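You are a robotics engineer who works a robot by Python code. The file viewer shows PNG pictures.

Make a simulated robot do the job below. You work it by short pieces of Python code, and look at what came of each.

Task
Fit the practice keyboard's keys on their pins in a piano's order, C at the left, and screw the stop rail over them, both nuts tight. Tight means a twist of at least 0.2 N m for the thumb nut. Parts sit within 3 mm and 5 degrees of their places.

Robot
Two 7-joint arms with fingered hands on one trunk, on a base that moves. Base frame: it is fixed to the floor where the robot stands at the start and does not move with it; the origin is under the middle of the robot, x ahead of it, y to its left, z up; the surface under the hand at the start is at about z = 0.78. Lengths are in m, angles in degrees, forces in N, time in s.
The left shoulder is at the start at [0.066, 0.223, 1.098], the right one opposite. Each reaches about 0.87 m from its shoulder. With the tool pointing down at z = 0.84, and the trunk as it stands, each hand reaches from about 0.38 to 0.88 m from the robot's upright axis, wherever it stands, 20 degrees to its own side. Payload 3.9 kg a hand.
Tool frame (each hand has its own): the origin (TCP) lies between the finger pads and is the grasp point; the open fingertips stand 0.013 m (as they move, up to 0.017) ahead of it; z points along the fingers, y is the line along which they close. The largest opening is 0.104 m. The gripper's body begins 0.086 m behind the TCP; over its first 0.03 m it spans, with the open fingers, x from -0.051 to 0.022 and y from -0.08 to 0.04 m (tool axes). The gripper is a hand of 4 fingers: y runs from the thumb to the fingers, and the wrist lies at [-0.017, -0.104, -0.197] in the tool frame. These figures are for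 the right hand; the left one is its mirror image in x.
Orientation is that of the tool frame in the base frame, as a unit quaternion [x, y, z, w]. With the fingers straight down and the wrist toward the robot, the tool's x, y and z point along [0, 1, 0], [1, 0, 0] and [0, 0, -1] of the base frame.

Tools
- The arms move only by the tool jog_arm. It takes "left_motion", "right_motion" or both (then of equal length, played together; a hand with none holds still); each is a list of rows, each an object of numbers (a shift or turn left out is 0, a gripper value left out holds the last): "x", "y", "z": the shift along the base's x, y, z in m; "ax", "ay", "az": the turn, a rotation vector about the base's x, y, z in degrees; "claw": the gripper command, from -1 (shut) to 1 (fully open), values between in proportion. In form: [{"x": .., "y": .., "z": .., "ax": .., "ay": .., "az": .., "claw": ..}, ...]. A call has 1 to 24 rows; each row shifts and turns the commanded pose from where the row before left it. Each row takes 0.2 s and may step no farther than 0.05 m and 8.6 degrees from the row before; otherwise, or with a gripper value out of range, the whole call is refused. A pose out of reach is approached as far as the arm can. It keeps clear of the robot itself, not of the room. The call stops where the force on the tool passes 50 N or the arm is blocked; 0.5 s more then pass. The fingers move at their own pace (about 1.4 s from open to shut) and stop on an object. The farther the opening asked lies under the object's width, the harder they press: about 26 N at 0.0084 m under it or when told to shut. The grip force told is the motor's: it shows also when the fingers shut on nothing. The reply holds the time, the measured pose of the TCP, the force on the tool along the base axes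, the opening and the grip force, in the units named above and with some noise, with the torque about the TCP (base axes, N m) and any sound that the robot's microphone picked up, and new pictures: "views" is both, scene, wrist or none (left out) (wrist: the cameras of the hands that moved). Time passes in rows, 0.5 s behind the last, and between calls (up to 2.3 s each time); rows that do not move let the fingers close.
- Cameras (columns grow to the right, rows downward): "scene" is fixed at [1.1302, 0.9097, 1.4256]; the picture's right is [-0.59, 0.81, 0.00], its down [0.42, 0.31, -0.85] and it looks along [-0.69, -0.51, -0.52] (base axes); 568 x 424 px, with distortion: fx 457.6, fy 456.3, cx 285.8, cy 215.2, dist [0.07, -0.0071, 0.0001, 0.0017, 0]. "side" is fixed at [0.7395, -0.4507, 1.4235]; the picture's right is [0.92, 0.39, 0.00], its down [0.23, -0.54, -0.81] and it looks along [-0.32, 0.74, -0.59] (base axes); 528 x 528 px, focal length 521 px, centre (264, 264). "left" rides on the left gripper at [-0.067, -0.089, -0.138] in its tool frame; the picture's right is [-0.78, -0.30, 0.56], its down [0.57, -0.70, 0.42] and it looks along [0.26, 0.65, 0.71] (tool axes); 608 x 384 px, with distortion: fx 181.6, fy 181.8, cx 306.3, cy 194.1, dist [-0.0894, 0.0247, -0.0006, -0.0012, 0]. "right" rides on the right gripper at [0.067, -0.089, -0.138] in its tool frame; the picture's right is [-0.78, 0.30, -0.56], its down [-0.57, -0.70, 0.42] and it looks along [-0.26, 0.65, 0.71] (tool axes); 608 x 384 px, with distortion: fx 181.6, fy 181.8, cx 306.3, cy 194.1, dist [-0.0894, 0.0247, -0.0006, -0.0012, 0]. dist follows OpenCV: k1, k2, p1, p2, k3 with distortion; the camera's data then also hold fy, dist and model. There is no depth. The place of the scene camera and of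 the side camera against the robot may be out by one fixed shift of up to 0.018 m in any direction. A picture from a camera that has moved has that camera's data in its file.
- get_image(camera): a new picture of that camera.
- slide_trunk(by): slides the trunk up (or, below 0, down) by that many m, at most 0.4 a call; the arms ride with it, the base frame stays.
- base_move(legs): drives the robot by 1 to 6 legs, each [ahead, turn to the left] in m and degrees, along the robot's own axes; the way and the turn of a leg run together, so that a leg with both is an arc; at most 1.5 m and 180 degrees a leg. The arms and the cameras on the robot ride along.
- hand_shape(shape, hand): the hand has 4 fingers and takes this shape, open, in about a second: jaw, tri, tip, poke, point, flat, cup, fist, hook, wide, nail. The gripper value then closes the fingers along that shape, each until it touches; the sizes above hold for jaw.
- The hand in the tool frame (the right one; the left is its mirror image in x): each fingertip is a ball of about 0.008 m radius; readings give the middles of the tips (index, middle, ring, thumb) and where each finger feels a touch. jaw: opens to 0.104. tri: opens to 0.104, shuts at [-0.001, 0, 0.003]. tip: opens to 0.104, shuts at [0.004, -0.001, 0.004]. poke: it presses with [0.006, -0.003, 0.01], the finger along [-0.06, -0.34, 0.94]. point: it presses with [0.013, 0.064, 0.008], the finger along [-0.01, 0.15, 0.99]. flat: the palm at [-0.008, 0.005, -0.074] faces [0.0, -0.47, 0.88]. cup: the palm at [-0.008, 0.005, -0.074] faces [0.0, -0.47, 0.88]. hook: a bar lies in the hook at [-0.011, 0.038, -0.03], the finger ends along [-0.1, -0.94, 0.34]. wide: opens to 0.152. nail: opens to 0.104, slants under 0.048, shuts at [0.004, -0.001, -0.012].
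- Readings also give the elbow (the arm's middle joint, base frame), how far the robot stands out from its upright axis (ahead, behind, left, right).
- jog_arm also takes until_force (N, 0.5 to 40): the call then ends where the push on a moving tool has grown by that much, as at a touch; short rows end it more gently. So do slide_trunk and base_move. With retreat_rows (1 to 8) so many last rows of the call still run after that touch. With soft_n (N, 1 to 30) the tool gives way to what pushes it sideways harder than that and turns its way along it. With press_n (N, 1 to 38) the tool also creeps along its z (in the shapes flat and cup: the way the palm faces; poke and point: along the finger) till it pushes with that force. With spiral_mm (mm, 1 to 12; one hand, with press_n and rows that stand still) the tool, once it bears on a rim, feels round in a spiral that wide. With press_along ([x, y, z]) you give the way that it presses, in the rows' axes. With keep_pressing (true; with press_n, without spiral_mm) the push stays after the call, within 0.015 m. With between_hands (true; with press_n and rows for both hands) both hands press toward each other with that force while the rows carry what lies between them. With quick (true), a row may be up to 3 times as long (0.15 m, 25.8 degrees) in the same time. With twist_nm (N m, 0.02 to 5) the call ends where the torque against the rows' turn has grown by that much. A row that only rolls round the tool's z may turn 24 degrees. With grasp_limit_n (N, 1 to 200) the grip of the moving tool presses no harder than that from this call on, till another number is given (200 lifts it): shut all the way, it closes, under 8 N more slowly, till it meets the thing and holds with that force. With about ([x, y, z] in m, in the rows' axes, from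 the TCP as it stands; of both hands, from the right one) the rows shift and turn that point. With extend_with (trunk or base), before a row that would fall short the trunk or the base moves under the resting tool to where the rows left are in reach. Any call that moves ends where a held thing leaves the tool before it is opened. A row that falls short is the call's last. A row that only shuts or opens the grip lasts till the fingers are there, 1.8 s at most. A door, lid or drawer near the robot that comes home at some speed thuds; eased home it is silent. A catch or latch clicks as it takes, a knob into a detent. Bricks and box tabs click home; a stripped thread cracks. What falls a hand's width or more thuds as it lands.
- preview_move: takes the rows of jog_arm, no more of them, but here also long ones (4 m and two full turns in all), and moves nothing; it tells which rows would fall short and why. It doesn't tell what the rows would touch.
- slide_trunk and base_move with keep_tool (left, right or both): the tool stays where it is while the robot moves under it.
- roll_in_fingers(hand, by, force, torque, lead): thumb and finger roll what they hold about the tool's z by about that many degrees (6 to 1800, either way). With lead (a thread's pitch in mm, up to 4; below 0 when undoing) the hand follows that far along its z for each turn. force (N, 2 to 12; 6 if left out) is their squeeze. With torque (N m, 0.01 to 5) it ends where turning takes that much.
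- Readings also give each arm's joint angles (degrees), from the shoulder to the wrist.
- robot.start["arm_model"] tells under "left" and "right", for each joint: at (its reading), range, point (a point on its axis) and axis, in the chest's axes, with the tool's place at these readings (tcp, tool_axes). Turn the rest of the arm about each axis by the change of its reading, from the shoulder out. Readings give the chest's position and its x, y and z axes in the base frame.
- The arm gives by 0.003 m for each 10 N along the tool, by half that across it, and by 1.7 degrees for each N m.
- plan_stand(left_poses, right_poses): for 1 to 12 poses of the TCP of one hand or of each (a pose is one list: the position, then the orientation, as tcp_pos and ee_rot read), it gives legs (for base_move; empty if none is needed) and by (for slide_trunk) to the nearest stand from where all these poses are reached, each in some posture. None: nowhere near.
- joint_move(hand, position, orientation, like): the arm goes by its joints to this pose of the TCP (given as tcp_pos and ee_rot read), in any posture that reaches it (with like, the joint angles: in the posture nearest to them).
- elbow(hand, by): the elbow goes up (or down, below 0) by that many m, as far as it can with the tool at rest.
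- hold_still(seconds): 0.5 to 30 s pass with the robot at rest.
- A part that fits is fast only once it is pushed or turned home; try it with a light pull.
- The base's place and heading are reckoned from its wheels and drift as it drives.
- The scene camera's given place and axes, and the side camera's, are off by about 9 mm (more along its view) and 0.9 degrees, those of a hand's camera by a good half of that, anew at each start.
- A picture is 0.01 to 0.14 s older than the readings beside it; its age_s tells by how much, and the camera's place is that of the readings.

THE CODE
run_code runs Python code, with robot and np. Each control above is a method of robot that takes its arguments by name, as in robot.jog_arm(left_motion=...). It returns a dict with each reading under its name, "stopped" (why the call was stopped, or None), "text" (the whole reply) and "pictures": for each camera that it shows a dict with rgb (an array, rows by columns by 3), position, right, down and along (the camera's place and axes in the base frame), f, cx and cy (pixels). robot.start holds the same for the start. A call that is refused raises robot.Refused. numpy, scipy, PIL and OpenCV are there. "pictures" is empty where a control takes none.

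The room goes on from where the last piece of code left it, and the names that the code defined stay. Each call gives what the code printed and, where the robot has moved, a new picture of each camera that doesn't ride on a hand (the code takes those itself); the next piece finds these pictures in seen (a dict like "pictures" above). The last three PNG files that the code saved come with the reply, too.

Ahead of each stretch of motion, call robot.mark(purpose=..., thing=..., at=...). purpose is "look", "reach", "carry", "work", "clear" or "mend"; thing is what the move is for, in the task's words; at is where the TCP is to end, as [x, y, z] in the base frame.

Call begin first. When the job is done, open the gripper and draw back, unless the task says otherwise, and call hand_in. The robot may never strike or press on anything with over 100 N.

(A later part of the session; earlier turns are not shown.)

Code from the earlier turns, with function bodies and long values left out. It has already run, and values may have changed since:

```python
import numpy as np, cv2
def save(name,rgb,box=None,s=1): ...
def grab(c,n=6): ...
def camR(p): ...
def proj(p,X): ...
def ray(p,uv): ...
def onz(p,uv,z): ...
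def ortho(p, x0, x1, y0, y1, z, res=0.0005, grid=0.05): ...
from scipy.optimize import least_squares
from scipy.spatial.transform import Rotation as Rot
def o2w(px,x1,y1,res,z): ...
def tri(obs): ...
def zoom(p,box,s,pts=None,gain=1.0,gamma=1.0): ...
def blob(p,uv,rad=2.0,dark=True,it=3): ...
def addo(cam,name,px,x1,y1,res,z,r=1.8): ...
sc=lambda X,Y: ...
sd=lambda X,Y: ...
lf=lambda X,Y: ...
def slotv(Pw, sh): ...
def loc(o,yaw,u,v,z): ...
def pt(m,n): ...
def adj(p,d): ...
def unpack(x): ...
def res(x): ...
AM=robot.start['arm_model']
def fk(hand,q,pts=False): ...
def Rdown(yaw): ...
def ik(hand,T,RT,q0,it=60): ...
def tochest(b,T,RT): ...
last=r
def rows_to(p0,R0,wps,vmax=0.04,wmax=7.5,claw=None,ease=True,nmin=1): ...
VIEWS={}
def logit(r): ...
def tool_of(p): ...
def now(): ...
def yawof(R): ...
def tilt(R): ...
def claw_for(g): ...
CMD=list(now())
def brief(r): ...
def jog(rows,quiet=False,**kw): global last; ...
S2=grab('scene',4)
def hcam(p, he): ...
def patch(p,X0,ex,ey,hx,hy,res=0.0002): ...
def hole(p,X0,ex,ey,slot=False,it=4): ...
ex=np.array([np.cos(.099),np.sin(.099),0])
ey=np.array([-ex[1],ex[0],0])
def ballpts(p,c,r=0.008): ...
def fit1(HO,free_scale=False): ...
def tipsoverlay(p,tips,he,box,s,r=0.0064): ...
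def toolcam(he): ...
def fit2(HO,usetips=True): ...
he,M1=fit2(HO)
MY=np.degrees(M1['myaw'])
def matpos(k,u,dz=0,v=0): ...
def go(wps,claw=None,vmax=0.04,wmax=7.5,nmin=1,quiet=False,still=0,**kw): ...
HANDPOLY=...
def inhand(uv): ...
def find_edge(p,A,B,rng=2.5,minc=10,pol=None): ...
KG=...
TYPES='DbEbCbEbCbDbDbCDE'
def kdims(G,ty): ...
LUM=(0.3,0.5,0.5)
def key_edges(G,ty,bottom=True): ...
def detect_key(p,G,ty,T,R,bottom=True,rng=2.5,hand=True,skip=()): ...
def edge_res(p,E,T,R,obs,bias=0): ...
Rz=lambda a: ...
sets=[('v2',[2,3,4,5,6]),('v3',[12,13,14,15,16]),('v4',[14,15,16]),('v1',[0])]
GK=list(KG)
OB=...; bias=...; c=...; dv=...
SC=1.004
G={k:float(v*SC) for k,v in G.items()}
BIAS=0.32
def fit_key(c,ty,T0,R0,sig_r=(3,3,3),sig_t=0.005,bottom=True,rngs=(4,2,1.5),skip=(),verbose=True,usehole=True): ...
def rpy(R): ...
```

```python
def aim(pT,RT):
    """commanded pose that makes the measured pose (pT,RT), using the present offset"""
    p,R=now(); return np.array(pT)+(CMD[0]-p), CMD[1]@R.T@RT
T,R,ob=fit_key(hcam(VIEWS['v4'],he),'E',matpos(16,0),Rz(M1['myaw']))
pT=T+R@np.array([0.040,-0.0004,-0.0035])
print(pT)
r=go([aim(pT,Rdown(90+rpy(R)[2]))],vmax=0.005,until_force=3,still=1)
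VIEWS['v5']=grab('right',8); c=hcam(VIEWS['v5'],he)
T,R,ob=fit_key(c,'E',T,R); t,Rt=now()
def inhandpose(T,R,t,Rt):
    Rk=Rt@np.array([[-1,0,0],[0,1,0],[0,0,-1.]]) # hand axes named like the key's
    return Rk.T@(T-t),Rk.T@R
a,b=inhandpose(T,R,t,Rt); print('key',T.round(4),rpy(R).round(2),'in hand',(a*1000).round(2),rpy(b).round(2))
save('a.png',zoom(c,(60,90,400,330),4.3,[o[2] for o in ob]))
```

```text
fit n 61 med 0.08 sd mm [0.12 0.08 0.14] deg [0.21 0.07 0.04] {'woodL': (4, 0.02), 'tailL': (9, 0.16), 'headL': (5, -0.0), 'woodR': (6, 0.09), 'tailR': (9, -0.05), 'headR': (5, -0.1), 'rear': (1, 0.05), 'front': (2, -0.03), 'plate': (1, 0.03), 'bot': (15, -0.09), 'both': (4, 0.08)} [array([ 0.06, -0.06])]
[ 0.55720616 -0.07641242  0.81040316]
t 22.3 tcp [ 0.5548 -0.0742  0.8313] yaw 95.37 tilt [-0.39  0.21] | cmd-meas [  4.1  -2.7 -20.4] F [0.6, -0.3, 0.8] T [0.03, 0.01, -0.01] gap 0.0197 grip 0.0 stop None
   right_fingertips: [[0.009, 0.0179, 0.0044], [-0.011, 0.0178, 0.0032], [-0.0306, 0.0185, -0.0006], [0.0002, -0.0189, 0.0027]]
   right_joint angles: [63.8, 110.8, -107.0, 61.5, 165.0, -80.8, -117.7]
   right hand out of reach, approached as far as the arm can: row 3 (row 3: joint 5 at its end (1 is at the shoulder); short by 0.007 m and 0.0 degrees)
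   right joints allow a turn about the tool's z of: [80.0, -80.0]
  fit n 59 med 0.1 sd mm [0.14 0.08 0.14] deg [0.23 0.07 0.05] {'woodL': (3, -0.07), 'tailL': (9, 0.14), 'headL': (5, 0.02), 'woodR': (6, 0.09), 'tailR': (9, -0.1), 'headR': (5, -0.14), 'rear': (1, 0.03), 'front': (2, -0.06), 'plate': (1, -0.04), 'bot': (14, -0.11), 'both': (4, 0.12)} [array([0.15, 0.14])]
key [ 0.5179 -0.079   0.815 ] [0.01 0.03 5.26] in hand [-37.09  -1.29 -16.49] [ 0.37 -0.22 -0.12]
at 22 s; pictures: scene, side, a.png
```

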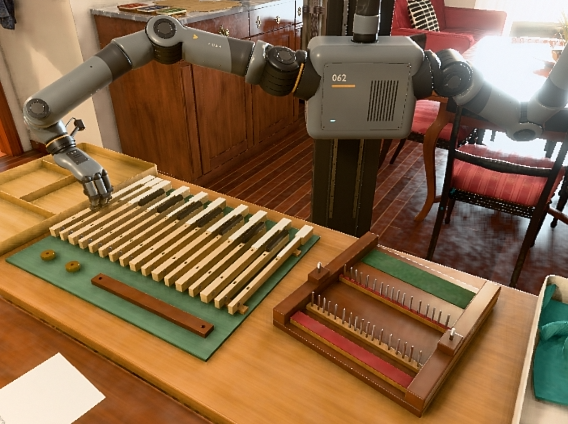

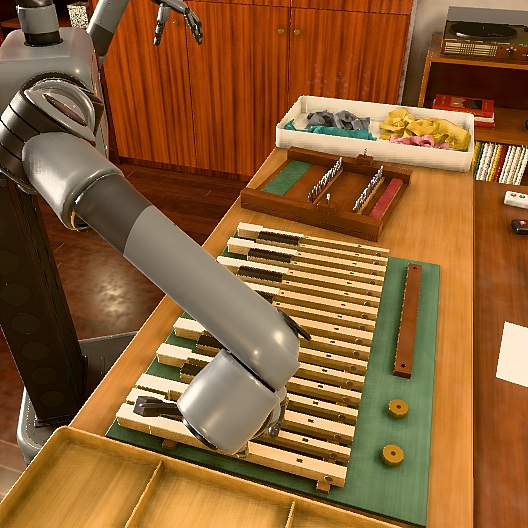

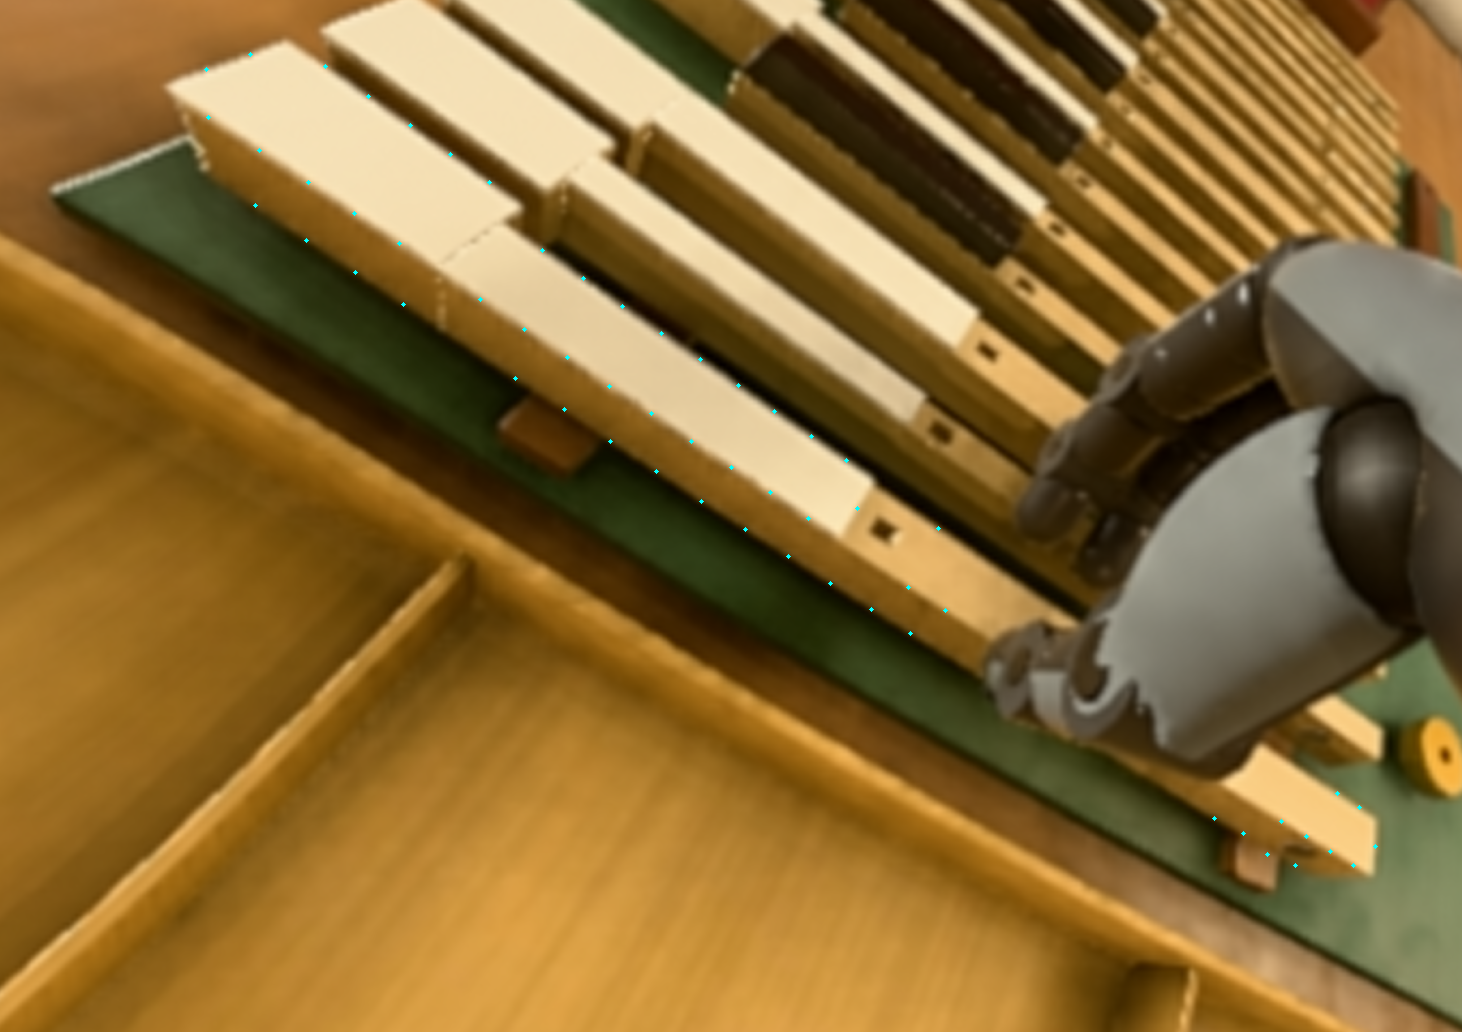

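```python
print(last['text'])
print(robot.preview_move(right_motion=[dict(x=0.0)])['text'])
def chestT(r):
    A=np.array(r['chest axes']).T; return np.array(r['chest position']),A
def selfmotion(r,T,RT,q0,n=14,step=8):
    cp,A=chestT(r); t,R=A.T@(T-cp),A.T@RT; q=np.array(q0,float); out=[]; prev=None
    for k in range(n):
        for j in range(12):
            tt,RR,PP,AX=fk('right',q,True); J=np.vstack([np.cross(AX,tt-PP).T,AX.T*0.3])
            e=np.r_[t-tt,Rot.from_matrix(R@RR.T).as_rotvec()*0.3]; q=q+np.degrees(np.linalg.pinv(J)@e)
        out.append((q.round(0),(A@PP[3]+cp).round(3)))
        nv=np.linalg.svd(J)[2][-1]; nv=nv*(np.sign(nv@prev) if prev is not None else -np.sign(nv[4])); prev=nv; q=q+nv*step*2
    return out
for o in selfmotion(last,pT,Rdown(95.2),last['right_joint angles']): print(*o)
```

```text
clock: 22.3
left_tcp_pos: [-0.0939, 0.9141, 1.048]
left_ee_rot: [0.454, 0.891, 0.0, 0.0]
left_ft_force: [0.7, 0.1, 0.2]
left_ft_torque: [0.01, 0.02, -0.01]
left_finger_gap: 0.1036
left_gripper_force: 0.2
left_shape: jaw
left_fingertips: [[-0.0117, 0.0588, 0.0032], [0.0109, 0.06, 0.0039], [0.0355, 0.0602, -0.0001], [0.0, -0.0605, 0.0005]]
left_joint angles: [-10.8, 55.0, 61.5, 131.0, 79.6, -110.7, 8.1]
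left_elbow: [-0.3186, 0.7181, 0.9523]
right_tcp_pos: [0.5547, -0.0748, 0.8319]
right_ee_rot: [-0.048, 0.999, -0.003, -0.001]
right_ft_force: [0.6, -0.3, 0.8]
right_ft_torque: [0.03, 0.01, -0.01]
right_finger_gap: 0.0197
right_gripper_force: 0.0
right_shape: jaw
right_fingertips: [[0.009, 0.0179, 0.0044], [-0.011, 0.0178, 0.0032], [-0.0306, 0.0185, -0.0006], [0.0002, -0.0189, 0.0027]]
right_joint angles: [63.8, 110.8, -107.0, 61.5, 165.0, -80.8, -117.7]
right_elbow: [0.2976, -0.0417, 1.1793]
right hand out of reach, approached as far as the arm can: row 3 (row 3: joint 5 at its end (1 is at the shoulder); short by 0.007 m and 0.0 degrees)
right joints allow a turn about the tool's z of: [80.0, -80.0]
trunk travel left (down, up): [-0.549, 0.391]
robot x, y, heading: [-0.071, 0.3065, 36.0]
stands out: [0.416, 0.235, 0.557, 0.833]
chest position: [-0.0719, 0.3095, 1.0961]
chest axes: [[0.8087, 0.5882, 0.0], [-0.5882, 0.8087, 0.0], [0.0, 0.0001, 1.0]]
stops so far: 1
every row is in reach
right fingertips at the last pose, as now bent (base frame): [[0.545, -0.057, 0.828], [0.564, -0.056, 0.828], [0.583, -0.053, 0.832], [0.556, -0.093, 0.829]]
[  62.  107. -109.   57.  170.  -80. -121.] [ 0.312 -0.033  1.17 ]
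[  51.  107.  -98.   58.  169.  -80. -120.] [ 0.31  -0.036  1.168]
[  40.  108.  -86.   58.  168.  -80. -120.] [ 0.307 -0.038  1.167]
[  29.  108.  -74.   58.  168.  -80. -119.] [ 0.305 -0.04   1.165]
[  18.  107.  -63.   58.  168.  -80. -119.] [ 0.303 -0.042  1.164]
[   7.  107.  -51.   58.  167.  -81. -118.] [ 0.301 -0.044  1.162]
[  -4.  107.  -39.   58.  166.  -81. -117.] [ 0.299 -0.047  1.159]
[ -14.  106.  -27.   58.  164.  -81. -116.] [ 0.295 -0.05   1.156]
[ -23.  104.  -15.   58.  161.  -81. -115.] [ 0.291 -0.055  1.152]
[ -31.  101.   -3.   58.  156.  -82. -112.] [ 0.284 -0.062  1.144]
[ -35.   97.    8.   59.  148.  -83. -109.] [ 0.274 -0.071  1.13 ]
[ -34.   91.   17.   61.  138.  -85. -104.] [ 0.262 -0.081  1.11 ]
[ -32.   84.   24.   63.  127.  -89. -100.] [ 0.253 -0.086  1.084]
[-27.  78.  30.  65. 117. -94. -97.] [ 0.247 -0.086  1.053]
at 22 s; pictures: scene, side
```

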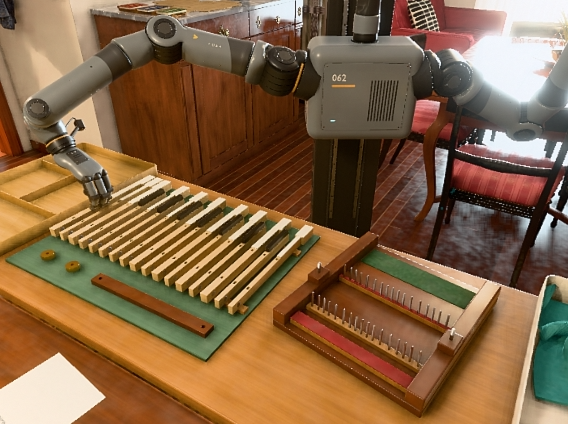

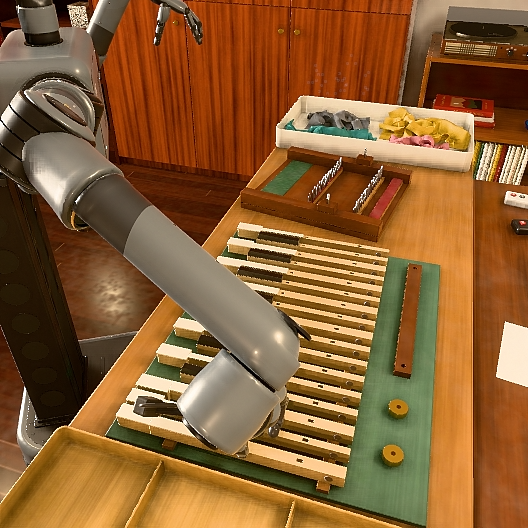

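```python
robot.mark(purpose='mend',thing='key E (elbow down so that the wrist reaches it)',at=[0.555,-0.075,0.831])
r=robot.elbow(hand='right',by=-0.12); last=r; CMD[:]=list(now()); logit(r); brief(r); print(r['right_elbow'])
print(robot.preview_move(right_motion=[dict(x=0.0)])['text'])
```

```text
t 22.7 tcp [ 0.5547 -0.0742  0.8315] yaw 95.37 tilt [-0.38  0.22] | cmd-meas [0. 0. 0.] F [-0.6, -1.5, -0.8] T [0.0, 0.02, -0.01] gap 0.0197 grip 0.0 stop None
   right_fingertips: [[0.009, 0.0179, 0.0044], [-0.011, 0.0178, 0.0032], [-0.0306, 0.0185, -0.0006], [0.0002, -0.0189, 0.0027]]
   right_joint angles: [63.8, 110.8, -106.9, 61.5, 165.0, -80.8, -117.7]
   right hand out of reach, approached as far as the arm can: row 1
[0.2979, -0.041, 1.1831]
every row is in reach
right fingertips at the last pose, as now bent (base frame): [[0.545, -0.057, 0.828], [0.564, -0.056, 0.828], [0.583, -0.053, 0.832], [0.556, -0.093, 0.829]]
at 23 s; pictures: scene, side
```

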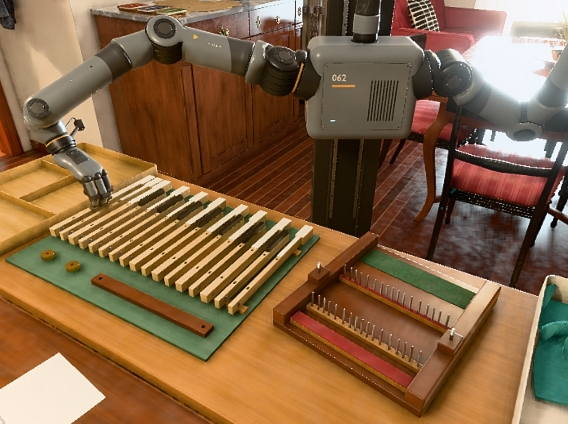

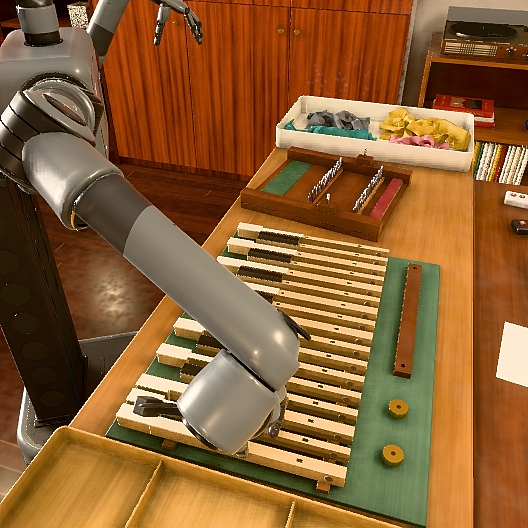

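```python
cp,CA=chestT(last)
def sim(q,path,dz=0,W=None,k=0.0,qref=None,n=30,lim=0.0):
    q=np.array(q,float); out=[]; rg=np.array(AM['right']['range']); W=np.ones(7) if W is None else np.array(W,float)
    t0,R0,_,_=fk('right',q,True)
    for T,RT in path:
        t1,R1=CA.T@(np.array(T)-cp-[0,0,dz]),CA.T@RT; rv=Rot.from_matrix(R1@R0.T).as_rotvec()
        m=max(4,int(np.linalg.norm(t1-t0)/0.01))
        for s in np.linspace(0,1,m+1)[1:]:
            t=t0+s*(t1-t0); R=Rot.from_rotvec(rv*s).as_matrix()@R0
            for j in range(2):
                tt,RR,PP,AX=fk('right',q,True); J=np.vstack([np.cross(AX,tt-PP).T,AX.T*0.3])
                e=np.r_[t-tt,Rot.from_matrix(R@RR.T).as_rotvec()*0.3]; Jp=(J/W).T@np.linalg.inv((J/W)@J.T+1e-6*np.eye(6))
                dq=Jp@e
                if qref is not None and j==0: dq+=(np.eye(7)-Jp@J)@np.radians(qref-q)*k
                q=q+np.degrees(dq)
        out.append(q.round(0)); t0,R0=t1,R1
    return out
Q=[[78.3,34.6,-48,119.1,55.9,-112.7,83.4],[51.2,64.2,-42.1,127.7,64.2,-72.1,36.3],[15.4,100.4,-16.7,123.6,111.8,-47.6,-23.7],[35.3,122,-70.3,83.8,164.8,-72.3,-105.9]]
path=[tool_of(VIEWS[v]) for v in ['v1','v2','v3']]
for i in range(3):
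    print('real',Q[i+1]); print(' pinv',sim(Q[i],[path[i]])[0]); print(' ref start',sim(Q[i],[path[i]],k=0.02,qref=np.array(Q[0]))[0]);  print(' ref mid',sim(Q[i],[path[i]],k=0.02,qref=np.array(AM['right']['range']).mean(1))[0])
for dz in [-0.1,-0.05,0,0.08]:
    print('dz',dz)
    t,R=CA.T@(pT-cp-[0,0,dz]),CA.T@Rdown(95.2)
    for q0 in [[-27,78,30,65,117,-94,-97],last['right_joint angles']]:
        print('  ',sim(q0,[(pT,Rdown(95.2)),([0.5,0.4,0.88],Rdown(90)),([0.47,0.72,0.85],Rdown(86)),([0.5,0.4,0.88],Rdown(90)),(pT,Rdown(95.2))],dz))
```

```text
real [51.2, 64.2, -42.1, 127.7, 64.2, -72.1, 36.3]
 pinv [ 47.  60. -37. 127.  62. -77.  35.]
 ref start [ 47.  60. -37. 127.  62. -77.  34.]
 ref mid [ 46.  57. -35. 127.  61. -79.  33.]
real [15.4, 100.4, -16.7, 123.6, 111.8, -47.6, -23.7]
 pinv [ 13. 100. -15. 124. 112. -48. -24.]
 ref start [  7.  95.  -7. 124. 107. -52. -22.]
 ref mid [  8.  95.  -7. 124. 107. -52. -22.]
real [35.3, 122, -70.3, 83.8, 164.8, -72.3, -105.9]
 pinv [  18.  123.  -58.   82.  171.  -72. -109.]
 ref start [  53.  122.  -85.   85.  159.  -73. -103.]
 ref mid [  38.  122.  -73.   84.  164.  -72. -106.]
dz -0.1
   [array([ -35.,   83.,   45.,   67.,  120., -102.,  -89.]), array([-38., 125.,  43., 112., 137., -46., -32.]), array([-64., 185.,  63.,  61., 147., -39., -18.]), array([-37., 125.,  42., 112., 138., -46., -32.]), array([ -34.,   82.,   45.,   67.,  119., -102.,  -89.])]
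   [array([  69.,  118.,  -98.,   64.,  156.,  -89., -109.]), array([ 75., 102., -66., 121., 120., -53., -21.]), array([ 88.,  43., -76.,  82.,  91., -52.,   9.]), array([ 75., 102., -66., 121., 120., -53., -21.]), array([  68.,  118.,  -98.,   64.,  157.,  -89., -109.])]
dz -0.05
   [array([-32.,  81.,  37.,  67., 119., -97., -93.]), array([-37., 131.,  34., 112., 145., -36., -40.]), array([-66., 188.,  58.,  60., 153., -33., -22.]), array([-37., 131.,  33., 112., 145., -36., -40.]), array([-31.,  79.,  38.,  67., 117., -98., -92.])]
   [array([  66.,  113., -104.,   62.,  162.,  -84., -115.]), array([ 74., 101., -73., 123., 116., -46., -22.]), array([ 86.,  42., -80.,  83.,  89., -47.,  10.]), array([ 74., 101., -73., 123., 116., -46., -22.]), array([  65.,  113., -104.,   62.,  162.,  -84., -115.])]
dz 0
   [array([-27.,  78.,  30.,  65., 117., -94., -97.]), array([ 22.,  85., -21., 121.,  97., -56., -18.]), array([ 63.,  31., -53.,  79.,  65., -61.,   4.]), array([ 22.,  85., -21., 121.,  97., -56., -18.]), array([-29.,  80.,  27.,  64., 121., -92., -98.])]
   [array([  61.,  107., -109.,   57.,  169.,  -80., -121.]), array([ 74.,  99., -82., 123., 112., -39., -23.]), array([ 84.,  40., -85.,  81.,  87., -40.,  10.]), array([ 74.,  99., -81., 123., 112., -39., -23.]), array([  61.,  107., -109.,   57.,  169.,  -80., -121.])]
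dz 0.08
   [array([ -16.,   72.,   18.,   57.,  112.,  -90., -103.]), array([ 13.,  72., -20., 118.,  83., -57., -21.]), array([ 55.,  24., -50.,  73.,  57., -57.,  -2.]), array([ 13.,  72., -20., 118.,  84., -57., -21.]), array([ -17.,   73.,   16.,   57.,  113.,  -90., -104.])]
   [array([  49.,   93., -111.,   45.,  183.,  -79., -130.]), array([  83.,   92., -104.,  120.,  109.,  -26.,  -26.]), array([  86.,   35., -101.,   76.,   92.,  -27.,   10.]), array([  84.,   92., -104.,  120.,  109.,  -26.,  -26.]), array([  50.,   93., -113.,   45.,  183.,  -79., -130.])]
at 23 s; pictures: none, as the robot has not moved
```

```python
for dz in [-0.1,-0.15,-0.2]:
    print('dz',dz)
    path=[(pT,Rdown(95.2))]+[(matpos(k,0.04,0.0 if k%2==0 else 0.06),Rdown(95)) for k in [14,12,10,8,6,4,2,0]]+[([0.47,0.57,0.89],Rdown(86)),([0.47,0.57,0.84],Rdown(86)),([0.48,0.785,0.84],Rdown(86))]
    q=sim(last['right_joint angles'],[(now()[0],Rdown(95.2))],dz)[0]
    for o in sim(q,path,dz): print('   ',o)
```

```text
dz -0.1
    [  69.  118.  -98.   64.  156.  -89. -109.]
    [ 70. 124. -93.  81. 153. -81. -98.]
    [ 70. 126. -89.  94. 151. -73. -90.]
    [ 70. 125. -86. 103. 148. -67. -81.]
    [ 70. 123. -82. 110. 145. -61. -71.]
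    [ 71. 118. -79. 115. 140. -55. -61.]
    [ 72. 111. -76. 118. 133. -51. -50.]
    [ 73. 103. -75. 118. 125. -48. -38.]
    [ 76.  93. -75. 117. 116. -47. -27.]
    [ 89.  74. -76. 112.  99. -51.   8.]
    [ 85.  73. -79. 113.  93. -46.  10.]
    [ 92.  27. -78.  58.  97. -52.  -1.]
dz -0.15
    [  71.  121.  -92.   64.  152.  -94. -103.]
    [ 72. 126. -87.  81. 150. -87. -93.]
    [ 72. 128. -84.  93. 149. -80. -85.]
    [ 72. 128. -80. 102. 148. -73. -76.]
    [ 72. 125. -77. 109. 145. -67. -67.]
    [ 73. 120. -73. 114. 141. -62. -57.]
    [ 73. 113. -71. 117. 135. -58. -47.]
    [ 75. 104. -69. 117. 127. -55. -36.]
    [ 77.  94. -69. 116. 119. -53. -25.]
    [ 91.  74. -71. 109. 103. -58.   7.]
    [ 87.  74. -74. 112.  98. -52.   8.]
    [ 96.  27. -74.  56.  98. -57.  -2.]
dz -0.2
    [  73.  122.  -85.   62.  148. -101.  -98.]
    [ 73. 127. -81.  79. 149. -93. -88.]
    [ 74. 129. -78.  91. 148. -86. -80.]
    [ 74. 128. -75. 100. 147. -80. -72.]
    [ 74. 126. -71. 107. 145. -74. -63.]
    [ 75. 121. -68. 112. 142. -68. -53.]
    [ 75. 113. -65. 115. 136. -64. -43.]
    [ 77. 105. -64. 115. 129. -62. -33.]
    [ 79.  94. -64. 113. 122. -60. -24.]
    [ 93.  72. -66. 105. 106. -65.   6.]
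    [ 89.  73. -68. 109. 102. -59.   7.]
    [100.  25. -71.  51. 100. -63.  -4.]
at 23 s; pictures: none, as the robot has not moved
```

```python
robot.mark(purpose='mend',thing='key E (trunk down so that the wrist reaches it)',at=[0.555,-0.075,0.831])
r=robot.slide_trunk(by=-0.12,keep_tool='right'); last=r; CMD[:]=list(now()); logit(r); brief(r); print(r['right_elbow'],r['chest position'])
print(robot.preview_move(right_motion=[dict(x=0.0)])['text'])
VIEWS['v6']=grab('right',8); c=hcam(VIEWS['v6'],he)
T,R,ob=fit_key(c,'E',T,R); t,Rt=now()
a,b=inhandpose(T,R,t,Rt); print('key',T.round(4),rpy(R).round(2),'in hand',(a*1000).round(2),rpy(b).round(2))
```

```text
t 23.2 tcp [ 0.5548 -0.0743  0.8315] yaw 95.36 tilt [-0.38  0.22] | cmd-meas [0. 0. 0.] F [-0.3, 0.9, -0.4] T [0.0, -0.01, 0.0] gap 0.0197 grip 0.0 stop None
   right_fingertips: [[0.009, 0.0179, 0.0044], [-0.011, 0.0178, 0.0032], [-0.0306, 0.0185, -0.0006], [0.0002, -0.0189, 0.0027]]
   right_joint angles: [63.8, 110.8, -106.9, 61.5, 165.0, -80.8, -117.7]
   right hand out of reach, approached as far as the arm can: row 1
[0.2979, -0.041, 1.1831] [-0.0718, 0.3095, 1.0961]
every row is in reach
right fingertips at the last pose, as now bent (base frame): [[0.545, -0.057, 0.828], [0.564, -0.056, 0.828], [0.583, -0.053, 0.832], [0.556, -0.093, 0.829]]
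  fit n 15 med 0.2 sd mm [0.84 2.29 4.24] deg [0.43 1.54 0.87] {'woodL': (3, 0.0), 'woodR': (2, -0.05), 'bot': (9, -0.02), 'both': (1, 1.51)} [array([-2.3 ,  0.01]), array([ 4.24, -0.  ])]
key [ 0.5166 -0.077   0.8087] [-179.18    4.7   147.02] in hand [-38.16   1.09 -22.93] [-179.62    4.68  141.62]
at 23 s; pictures: scene, side
```

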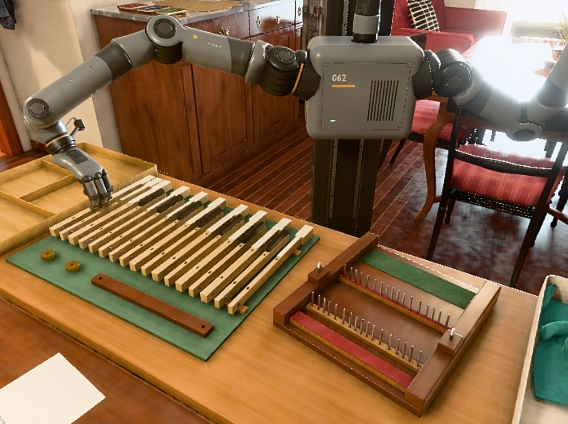

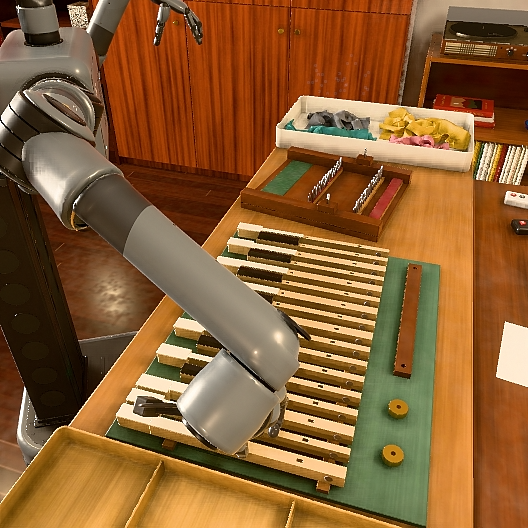

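```python
robot.mark(purpose='mend',thing='key E (free the wrist, trunk down)',at=[0.555,-0.074,0.856])
r=jog([dict(z=0.012),dict(z=0.013)])
if 'out of reach' not in r['text']:
    r=robot.slide_trunk(by=-0.12,keep_tool='right'); last=r; CMD[:]=list(now()); logit(r); brief(r); print(r['right_elbow'],r['chest position'])
```

```text
t 24.1 tcp [ 0.5551 -0.075   0.8557] yaw 95.36 tilt [-0.26  0.2 ] | cmd-meas [-0.4  0.6  0.8] F [0.4, 0.8, 0.2] T [-0.02, 0.04, 0.01] gap 0.0197 grip 0.0 stop None
   right_fingertips: [[0.009, 0.0179, 0.0044], [-0.011, 0.0178, 0.0032], [-0.0306, 0.0185, -0.0006], [0.0002, -0.0189, 0.0027]]
   right_joint angles: [65.3, 113.7, -104.0, 63.1, 161.8, -82.9, -114.6]
   right joints allow a turn about the tool's z of: [100.0, -80.0]
t 26.4 tcp [ 0.5544 -0.0754  0.8564] yaw 95.30 tilt [-0.29  0.17] | cmd-meas [0. 0. 0.] F [0.6, 0.0, 0.4] T [-0.02, 0.0, -0.02] gap 0.0197 grip 0.0 stop None
   right_fingertips: [[0.009, 0.0179, 0.0044], [-0.011, 0.0178, 0.0032], [-0.0306, 0.0185, -0.0006], [0.0002, -0.0189, 0.0027]]
   right_joint angles: [72.7, 121.9, -90.0, 64.9, 150.1, -96.0, -100.7]
[0.2525, -0.057, 1.0898] [-0.0719, 0.3098, 0.977]
at 26 s; pictures: scene, side
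```

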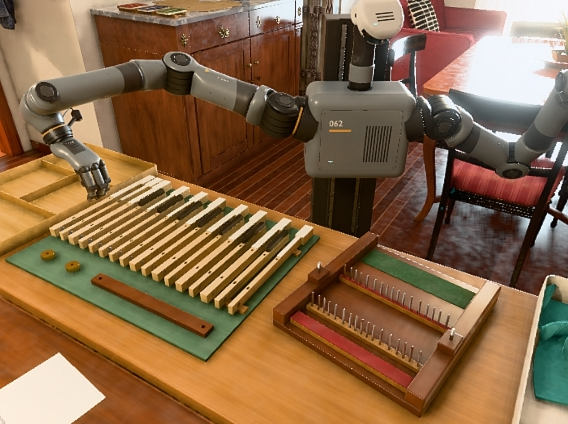

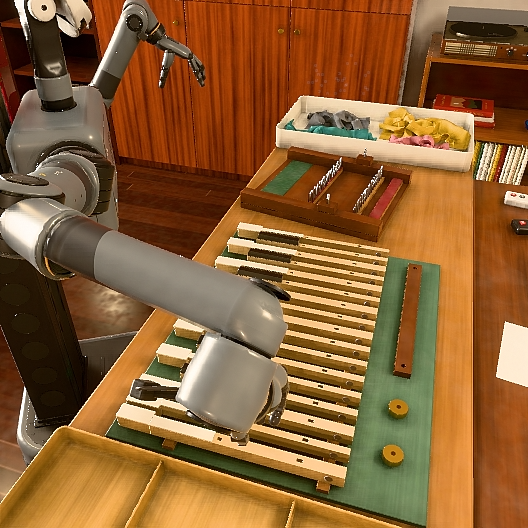

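```python
def see_key(ty,T0,R0,n=8,name=None,**kw):
    p=grab('right',n); c=hcam(p,he)
    T,R,ob=fit_key(c,ty,T0,R0,**kw); t,Rt=tool_of(p); a,b=inhandpose(T,R,t,Rt)
    print('  key',T.round(4),'rpy',rpy(R).round(2),'in hand',(a*1000).round(2),rpy(b).round(2))
    if name: VIEWS[name]=p
    return T,R,ob,c
robot.mark(purpose='reach',thing='key E (rightmost on the mat)',at=[0.557,-0.076,0.811])
KT,KR,ob,c=see_key('E',matpos(16,0),Rz(M1['myaw']))
r=go([aim(KT+KR@np.array([0.040,-0.0004,0.017]),Rdown(90+rpy(KR)[2]))],vmax=0.01,still=1)
KT,KR,ob,c=see_key('E',KT,KR,name='v6')
```

```text
fit n 65 med 0.08 sd mm [0.18 0.08 0.16] deg [0.18 0.1  0.05] {'woodL': (4, 0.06), 'tailL': (9, 0.17), 'headL': (5, -0.04), 'woodR': (7, 0.05), 'tailR': (9, -0.08), 'headR': (5, -0.01), 'rear': (1, 0.05), 'front': (2, -0.01), 'plate': (1, 0.09), 'bot': (18, -0.08), 'both': (4, 0.08)} [array([-0.11, -0.07])]
  key [ 0.5168 -0.0804  0.8146] rpy [-0.13 -0.01  5.23] in hand [-37.77  -1.32 -42.03] [ 0.14 -0.21 -0.07]
t 27.5 tcp [ 0.5582 -0.0775  0.8297] yaw 95.23 tilt [-0.27  0.18] | cmd-meas [-1.6  0.4  1.9] F [-0.2, 0.0, 0.9] T [0.01, 0.02, -0.02] gap 0.0197 grip 0.0 stop None
   right_fingertips: [[0.009, 0.0179, 0.0044], [-0.011, 0.0178, 0.0032], [-0.0306, 0.0185, -0.0006], [0.0002, -0.0189, 0.0027]]
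   right_joint angles: [71.4, 120.3, -93.5, 64.1, 152.3, -93.3, -103.9]
   right joints allow a turn about the tool's z of: [70.0, -80.0]
  fit n 57 med 0.1 sd mm [0.13 0.09 0.14] deg [0.23 0.07 0.04] {'woodL': (2, -0.06), 'tailL': (9, 0.11), 'headL': (5, 0.02), 'woodR': (6, 0.09), 'tailR': (9, -0.18), 'headR': (5, -0.05), 'rear': (1, 0.05), 'front': (2, -0.03), 'plate': (1, 0.06), 'bot': (13, -0.14), 'both': (4, 0.11)} [array([-0.01, -0.09])]
  key [ 0.5187 -0.0797  0.8134] rpy [ 0.07 -0.03  5.17] in hand [-39.41   1.51 -16.39] [ 0.33 -0.23 -0.06]
at 28 s; pictures: scene, side
```

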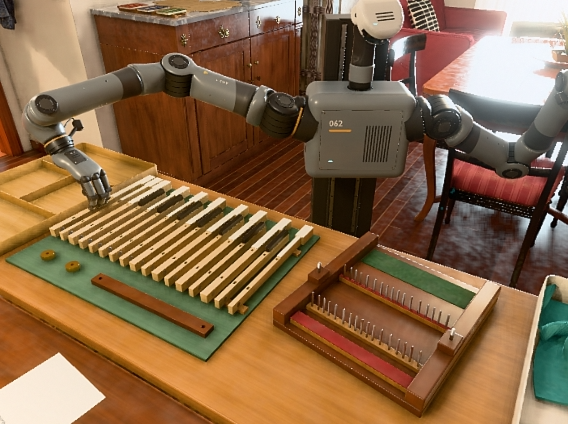

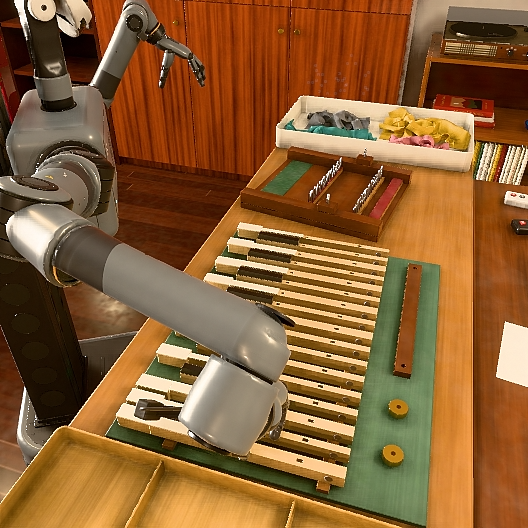

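```python
r=go([aim(KT+KR@np.array([0.040,-0.0004,-0.0035]),Rdown(90+rpy(KR)[2]))],vmax=0.005,until_force=3,still=1)
KT,KR,ob,c=see_key('E',KT,KR,name='v7')
save('a.png',zoom(c,(40,60,400,320),4,[o[2] for o in ob]))
D=grab('side',3); S_=grab('scene',3)
save('b.png',np.hstack([zoom(D,(210,390,310,480),7),zoom(S_,(50,160,150,250),7)]))
```

```text
t 28.9 tcp [ 0.5577 -0.0769  0.8214] yaw 95.29 tilt [ 0.11 -0.34] | cmd-meas [0. 0. 0.] F [0.4, 0.0, 1.2] T [0.0, 0.02, -0.04] gap 0.0214 grip 0.0 stop stopped in row 4 (right hand): the force on the tool changed by as much as was asked; the commanded pose now lies on the row's line, as far along as the tool got
   right_fingertips: [[0.009, 0.0179, 0.0044], [-0.0114, 0.0179, 0.0037], [-0.0306, 0.0185, -0.0006], [0.0002, -0.0189, 0.0027]]
   right_touch: [-, [-0.011, 0.0286, 0.0054], -, -]
   right_joint angles: [70.9, 120.0, -94.7, 64.3, 153.4, -92.0, -105.3]
   right joints allow a turn about the tool's z of: [80.0, -80.0]
   stopped in row 4 (right hand): the force on the tool changed by as much as was asked; the commanded pose now lies on the row's line, as far along as the tool got
  fit n 57 med 0.11 sd mm [0.14 0.09 0.12] deg [0.25 0.07 0.05] {'woodL': (3, -0.13), 'tailL': (9, 0.12), 'headL': (5, -0.01), 'woodR': (6, 0.11), 'tailR': (9, -0.15), 'headR': (5, 0.01), 'rear': (1, 0.03), 'front': (2, -0.02), 'plate': (1, -0.05), 'bot': (12, -0.11), 'both': (4, 0.15)} [array([0.3 , 0.35])]
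  key [ 0.5177 -0.0798  0.8142] rpy [ 0.26 -0.21  5.15] in hand [-40.16   0.71  -6.94] [ 0.18  0.13 -0.14]
at 29 s; pictures: scene, side, a.png, b.png
```

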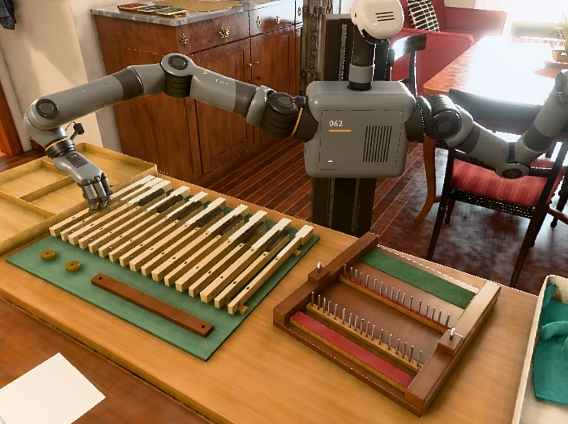

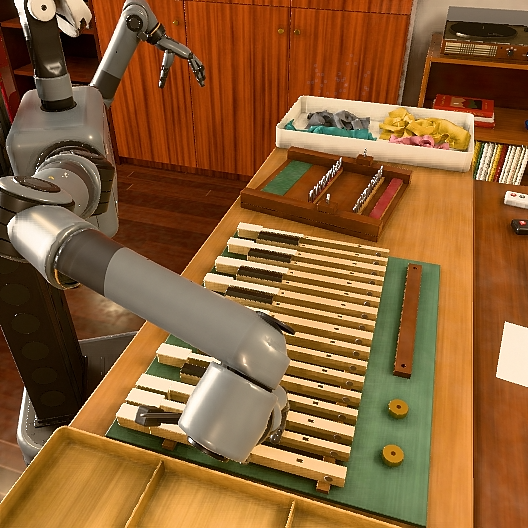

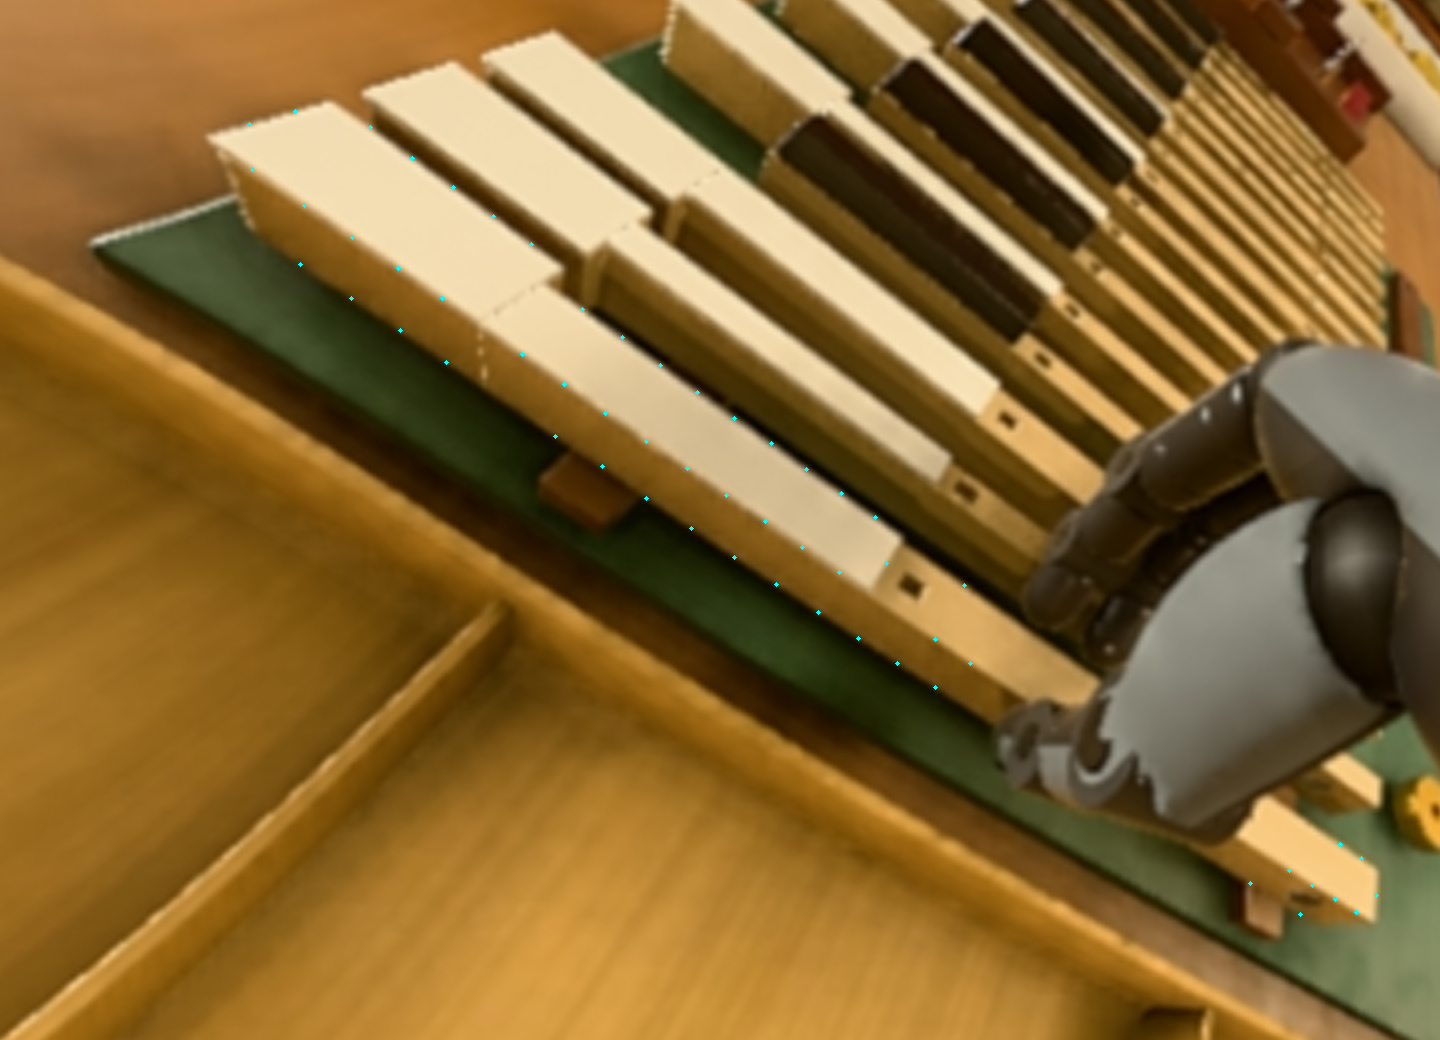

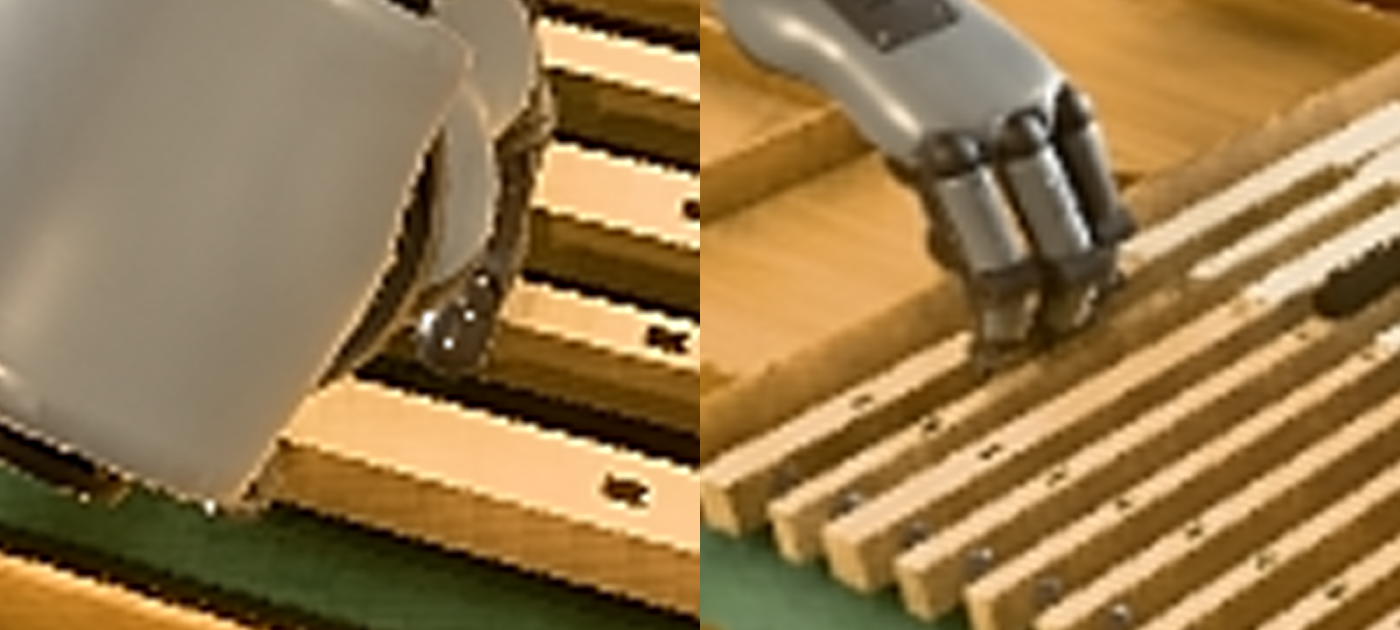

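```python
def toolortho(p,xplane,y0,y1,z0,z1,res=0.0001,gamma=0.55,gain=1.2):
    tc=toolcam(he); ys=np.arange(y0,y1,res); zs=np.arange(z0,z1,res); YY,ZZ=np.meshgrid(ys,zs)
    uv=proj(tc,np.stack([np.full_like(YY,xplane),YY,ZZ],-1)).astype(np.float32)
    im=255*((np.asarray(p['rgb'],np.float32)*gain/255).clip(0,1))**gamma
    o=cv2.remap(im,uv[...,0],uv[...,1],cv2.INTER_CUBIC).clip(0,255).astype(np.uint8).copy()
    for y in np.arange(np.ceil(y0*100)/100,y1,0.01): cv2.putText(o,'%d'%round(y*1000),(int((y-y0)/res)-8,14),0,0.5,(0,255,255),1)
    for z in np.arange(np.ceil(z0*100)/100,z1,0.01):
        cv2.putText(o,'%d'%round(z*1000),(2,int((z-z0)/res)+5),0,0.5,(0,255,255),1)
        for y in np.arange(np.ceil(y0*100)/100,y1,0.01): cv2.circle(o,(int((y-y0)/res),int((z-z0)/res)),1,(0,255,255),-1)
    return o
save('a.png',zoom(VIEWS['v1'],(275,135,400,285),8,gamma=0.5,gain=1.3))
save('b.png',toolortho(VIEWS['v1'],0.016,-0.06,0.08,-0.09,0.02))
save('c.png',np.hstack([zoom(S2,(205,165,280,245),10,gamma=0.55),zoom(grab('scene',4),(60,140,130,220),10,gamma=0.55)]))
```

```text
at 29 s; pictures: a.png, b.png, c.png
```

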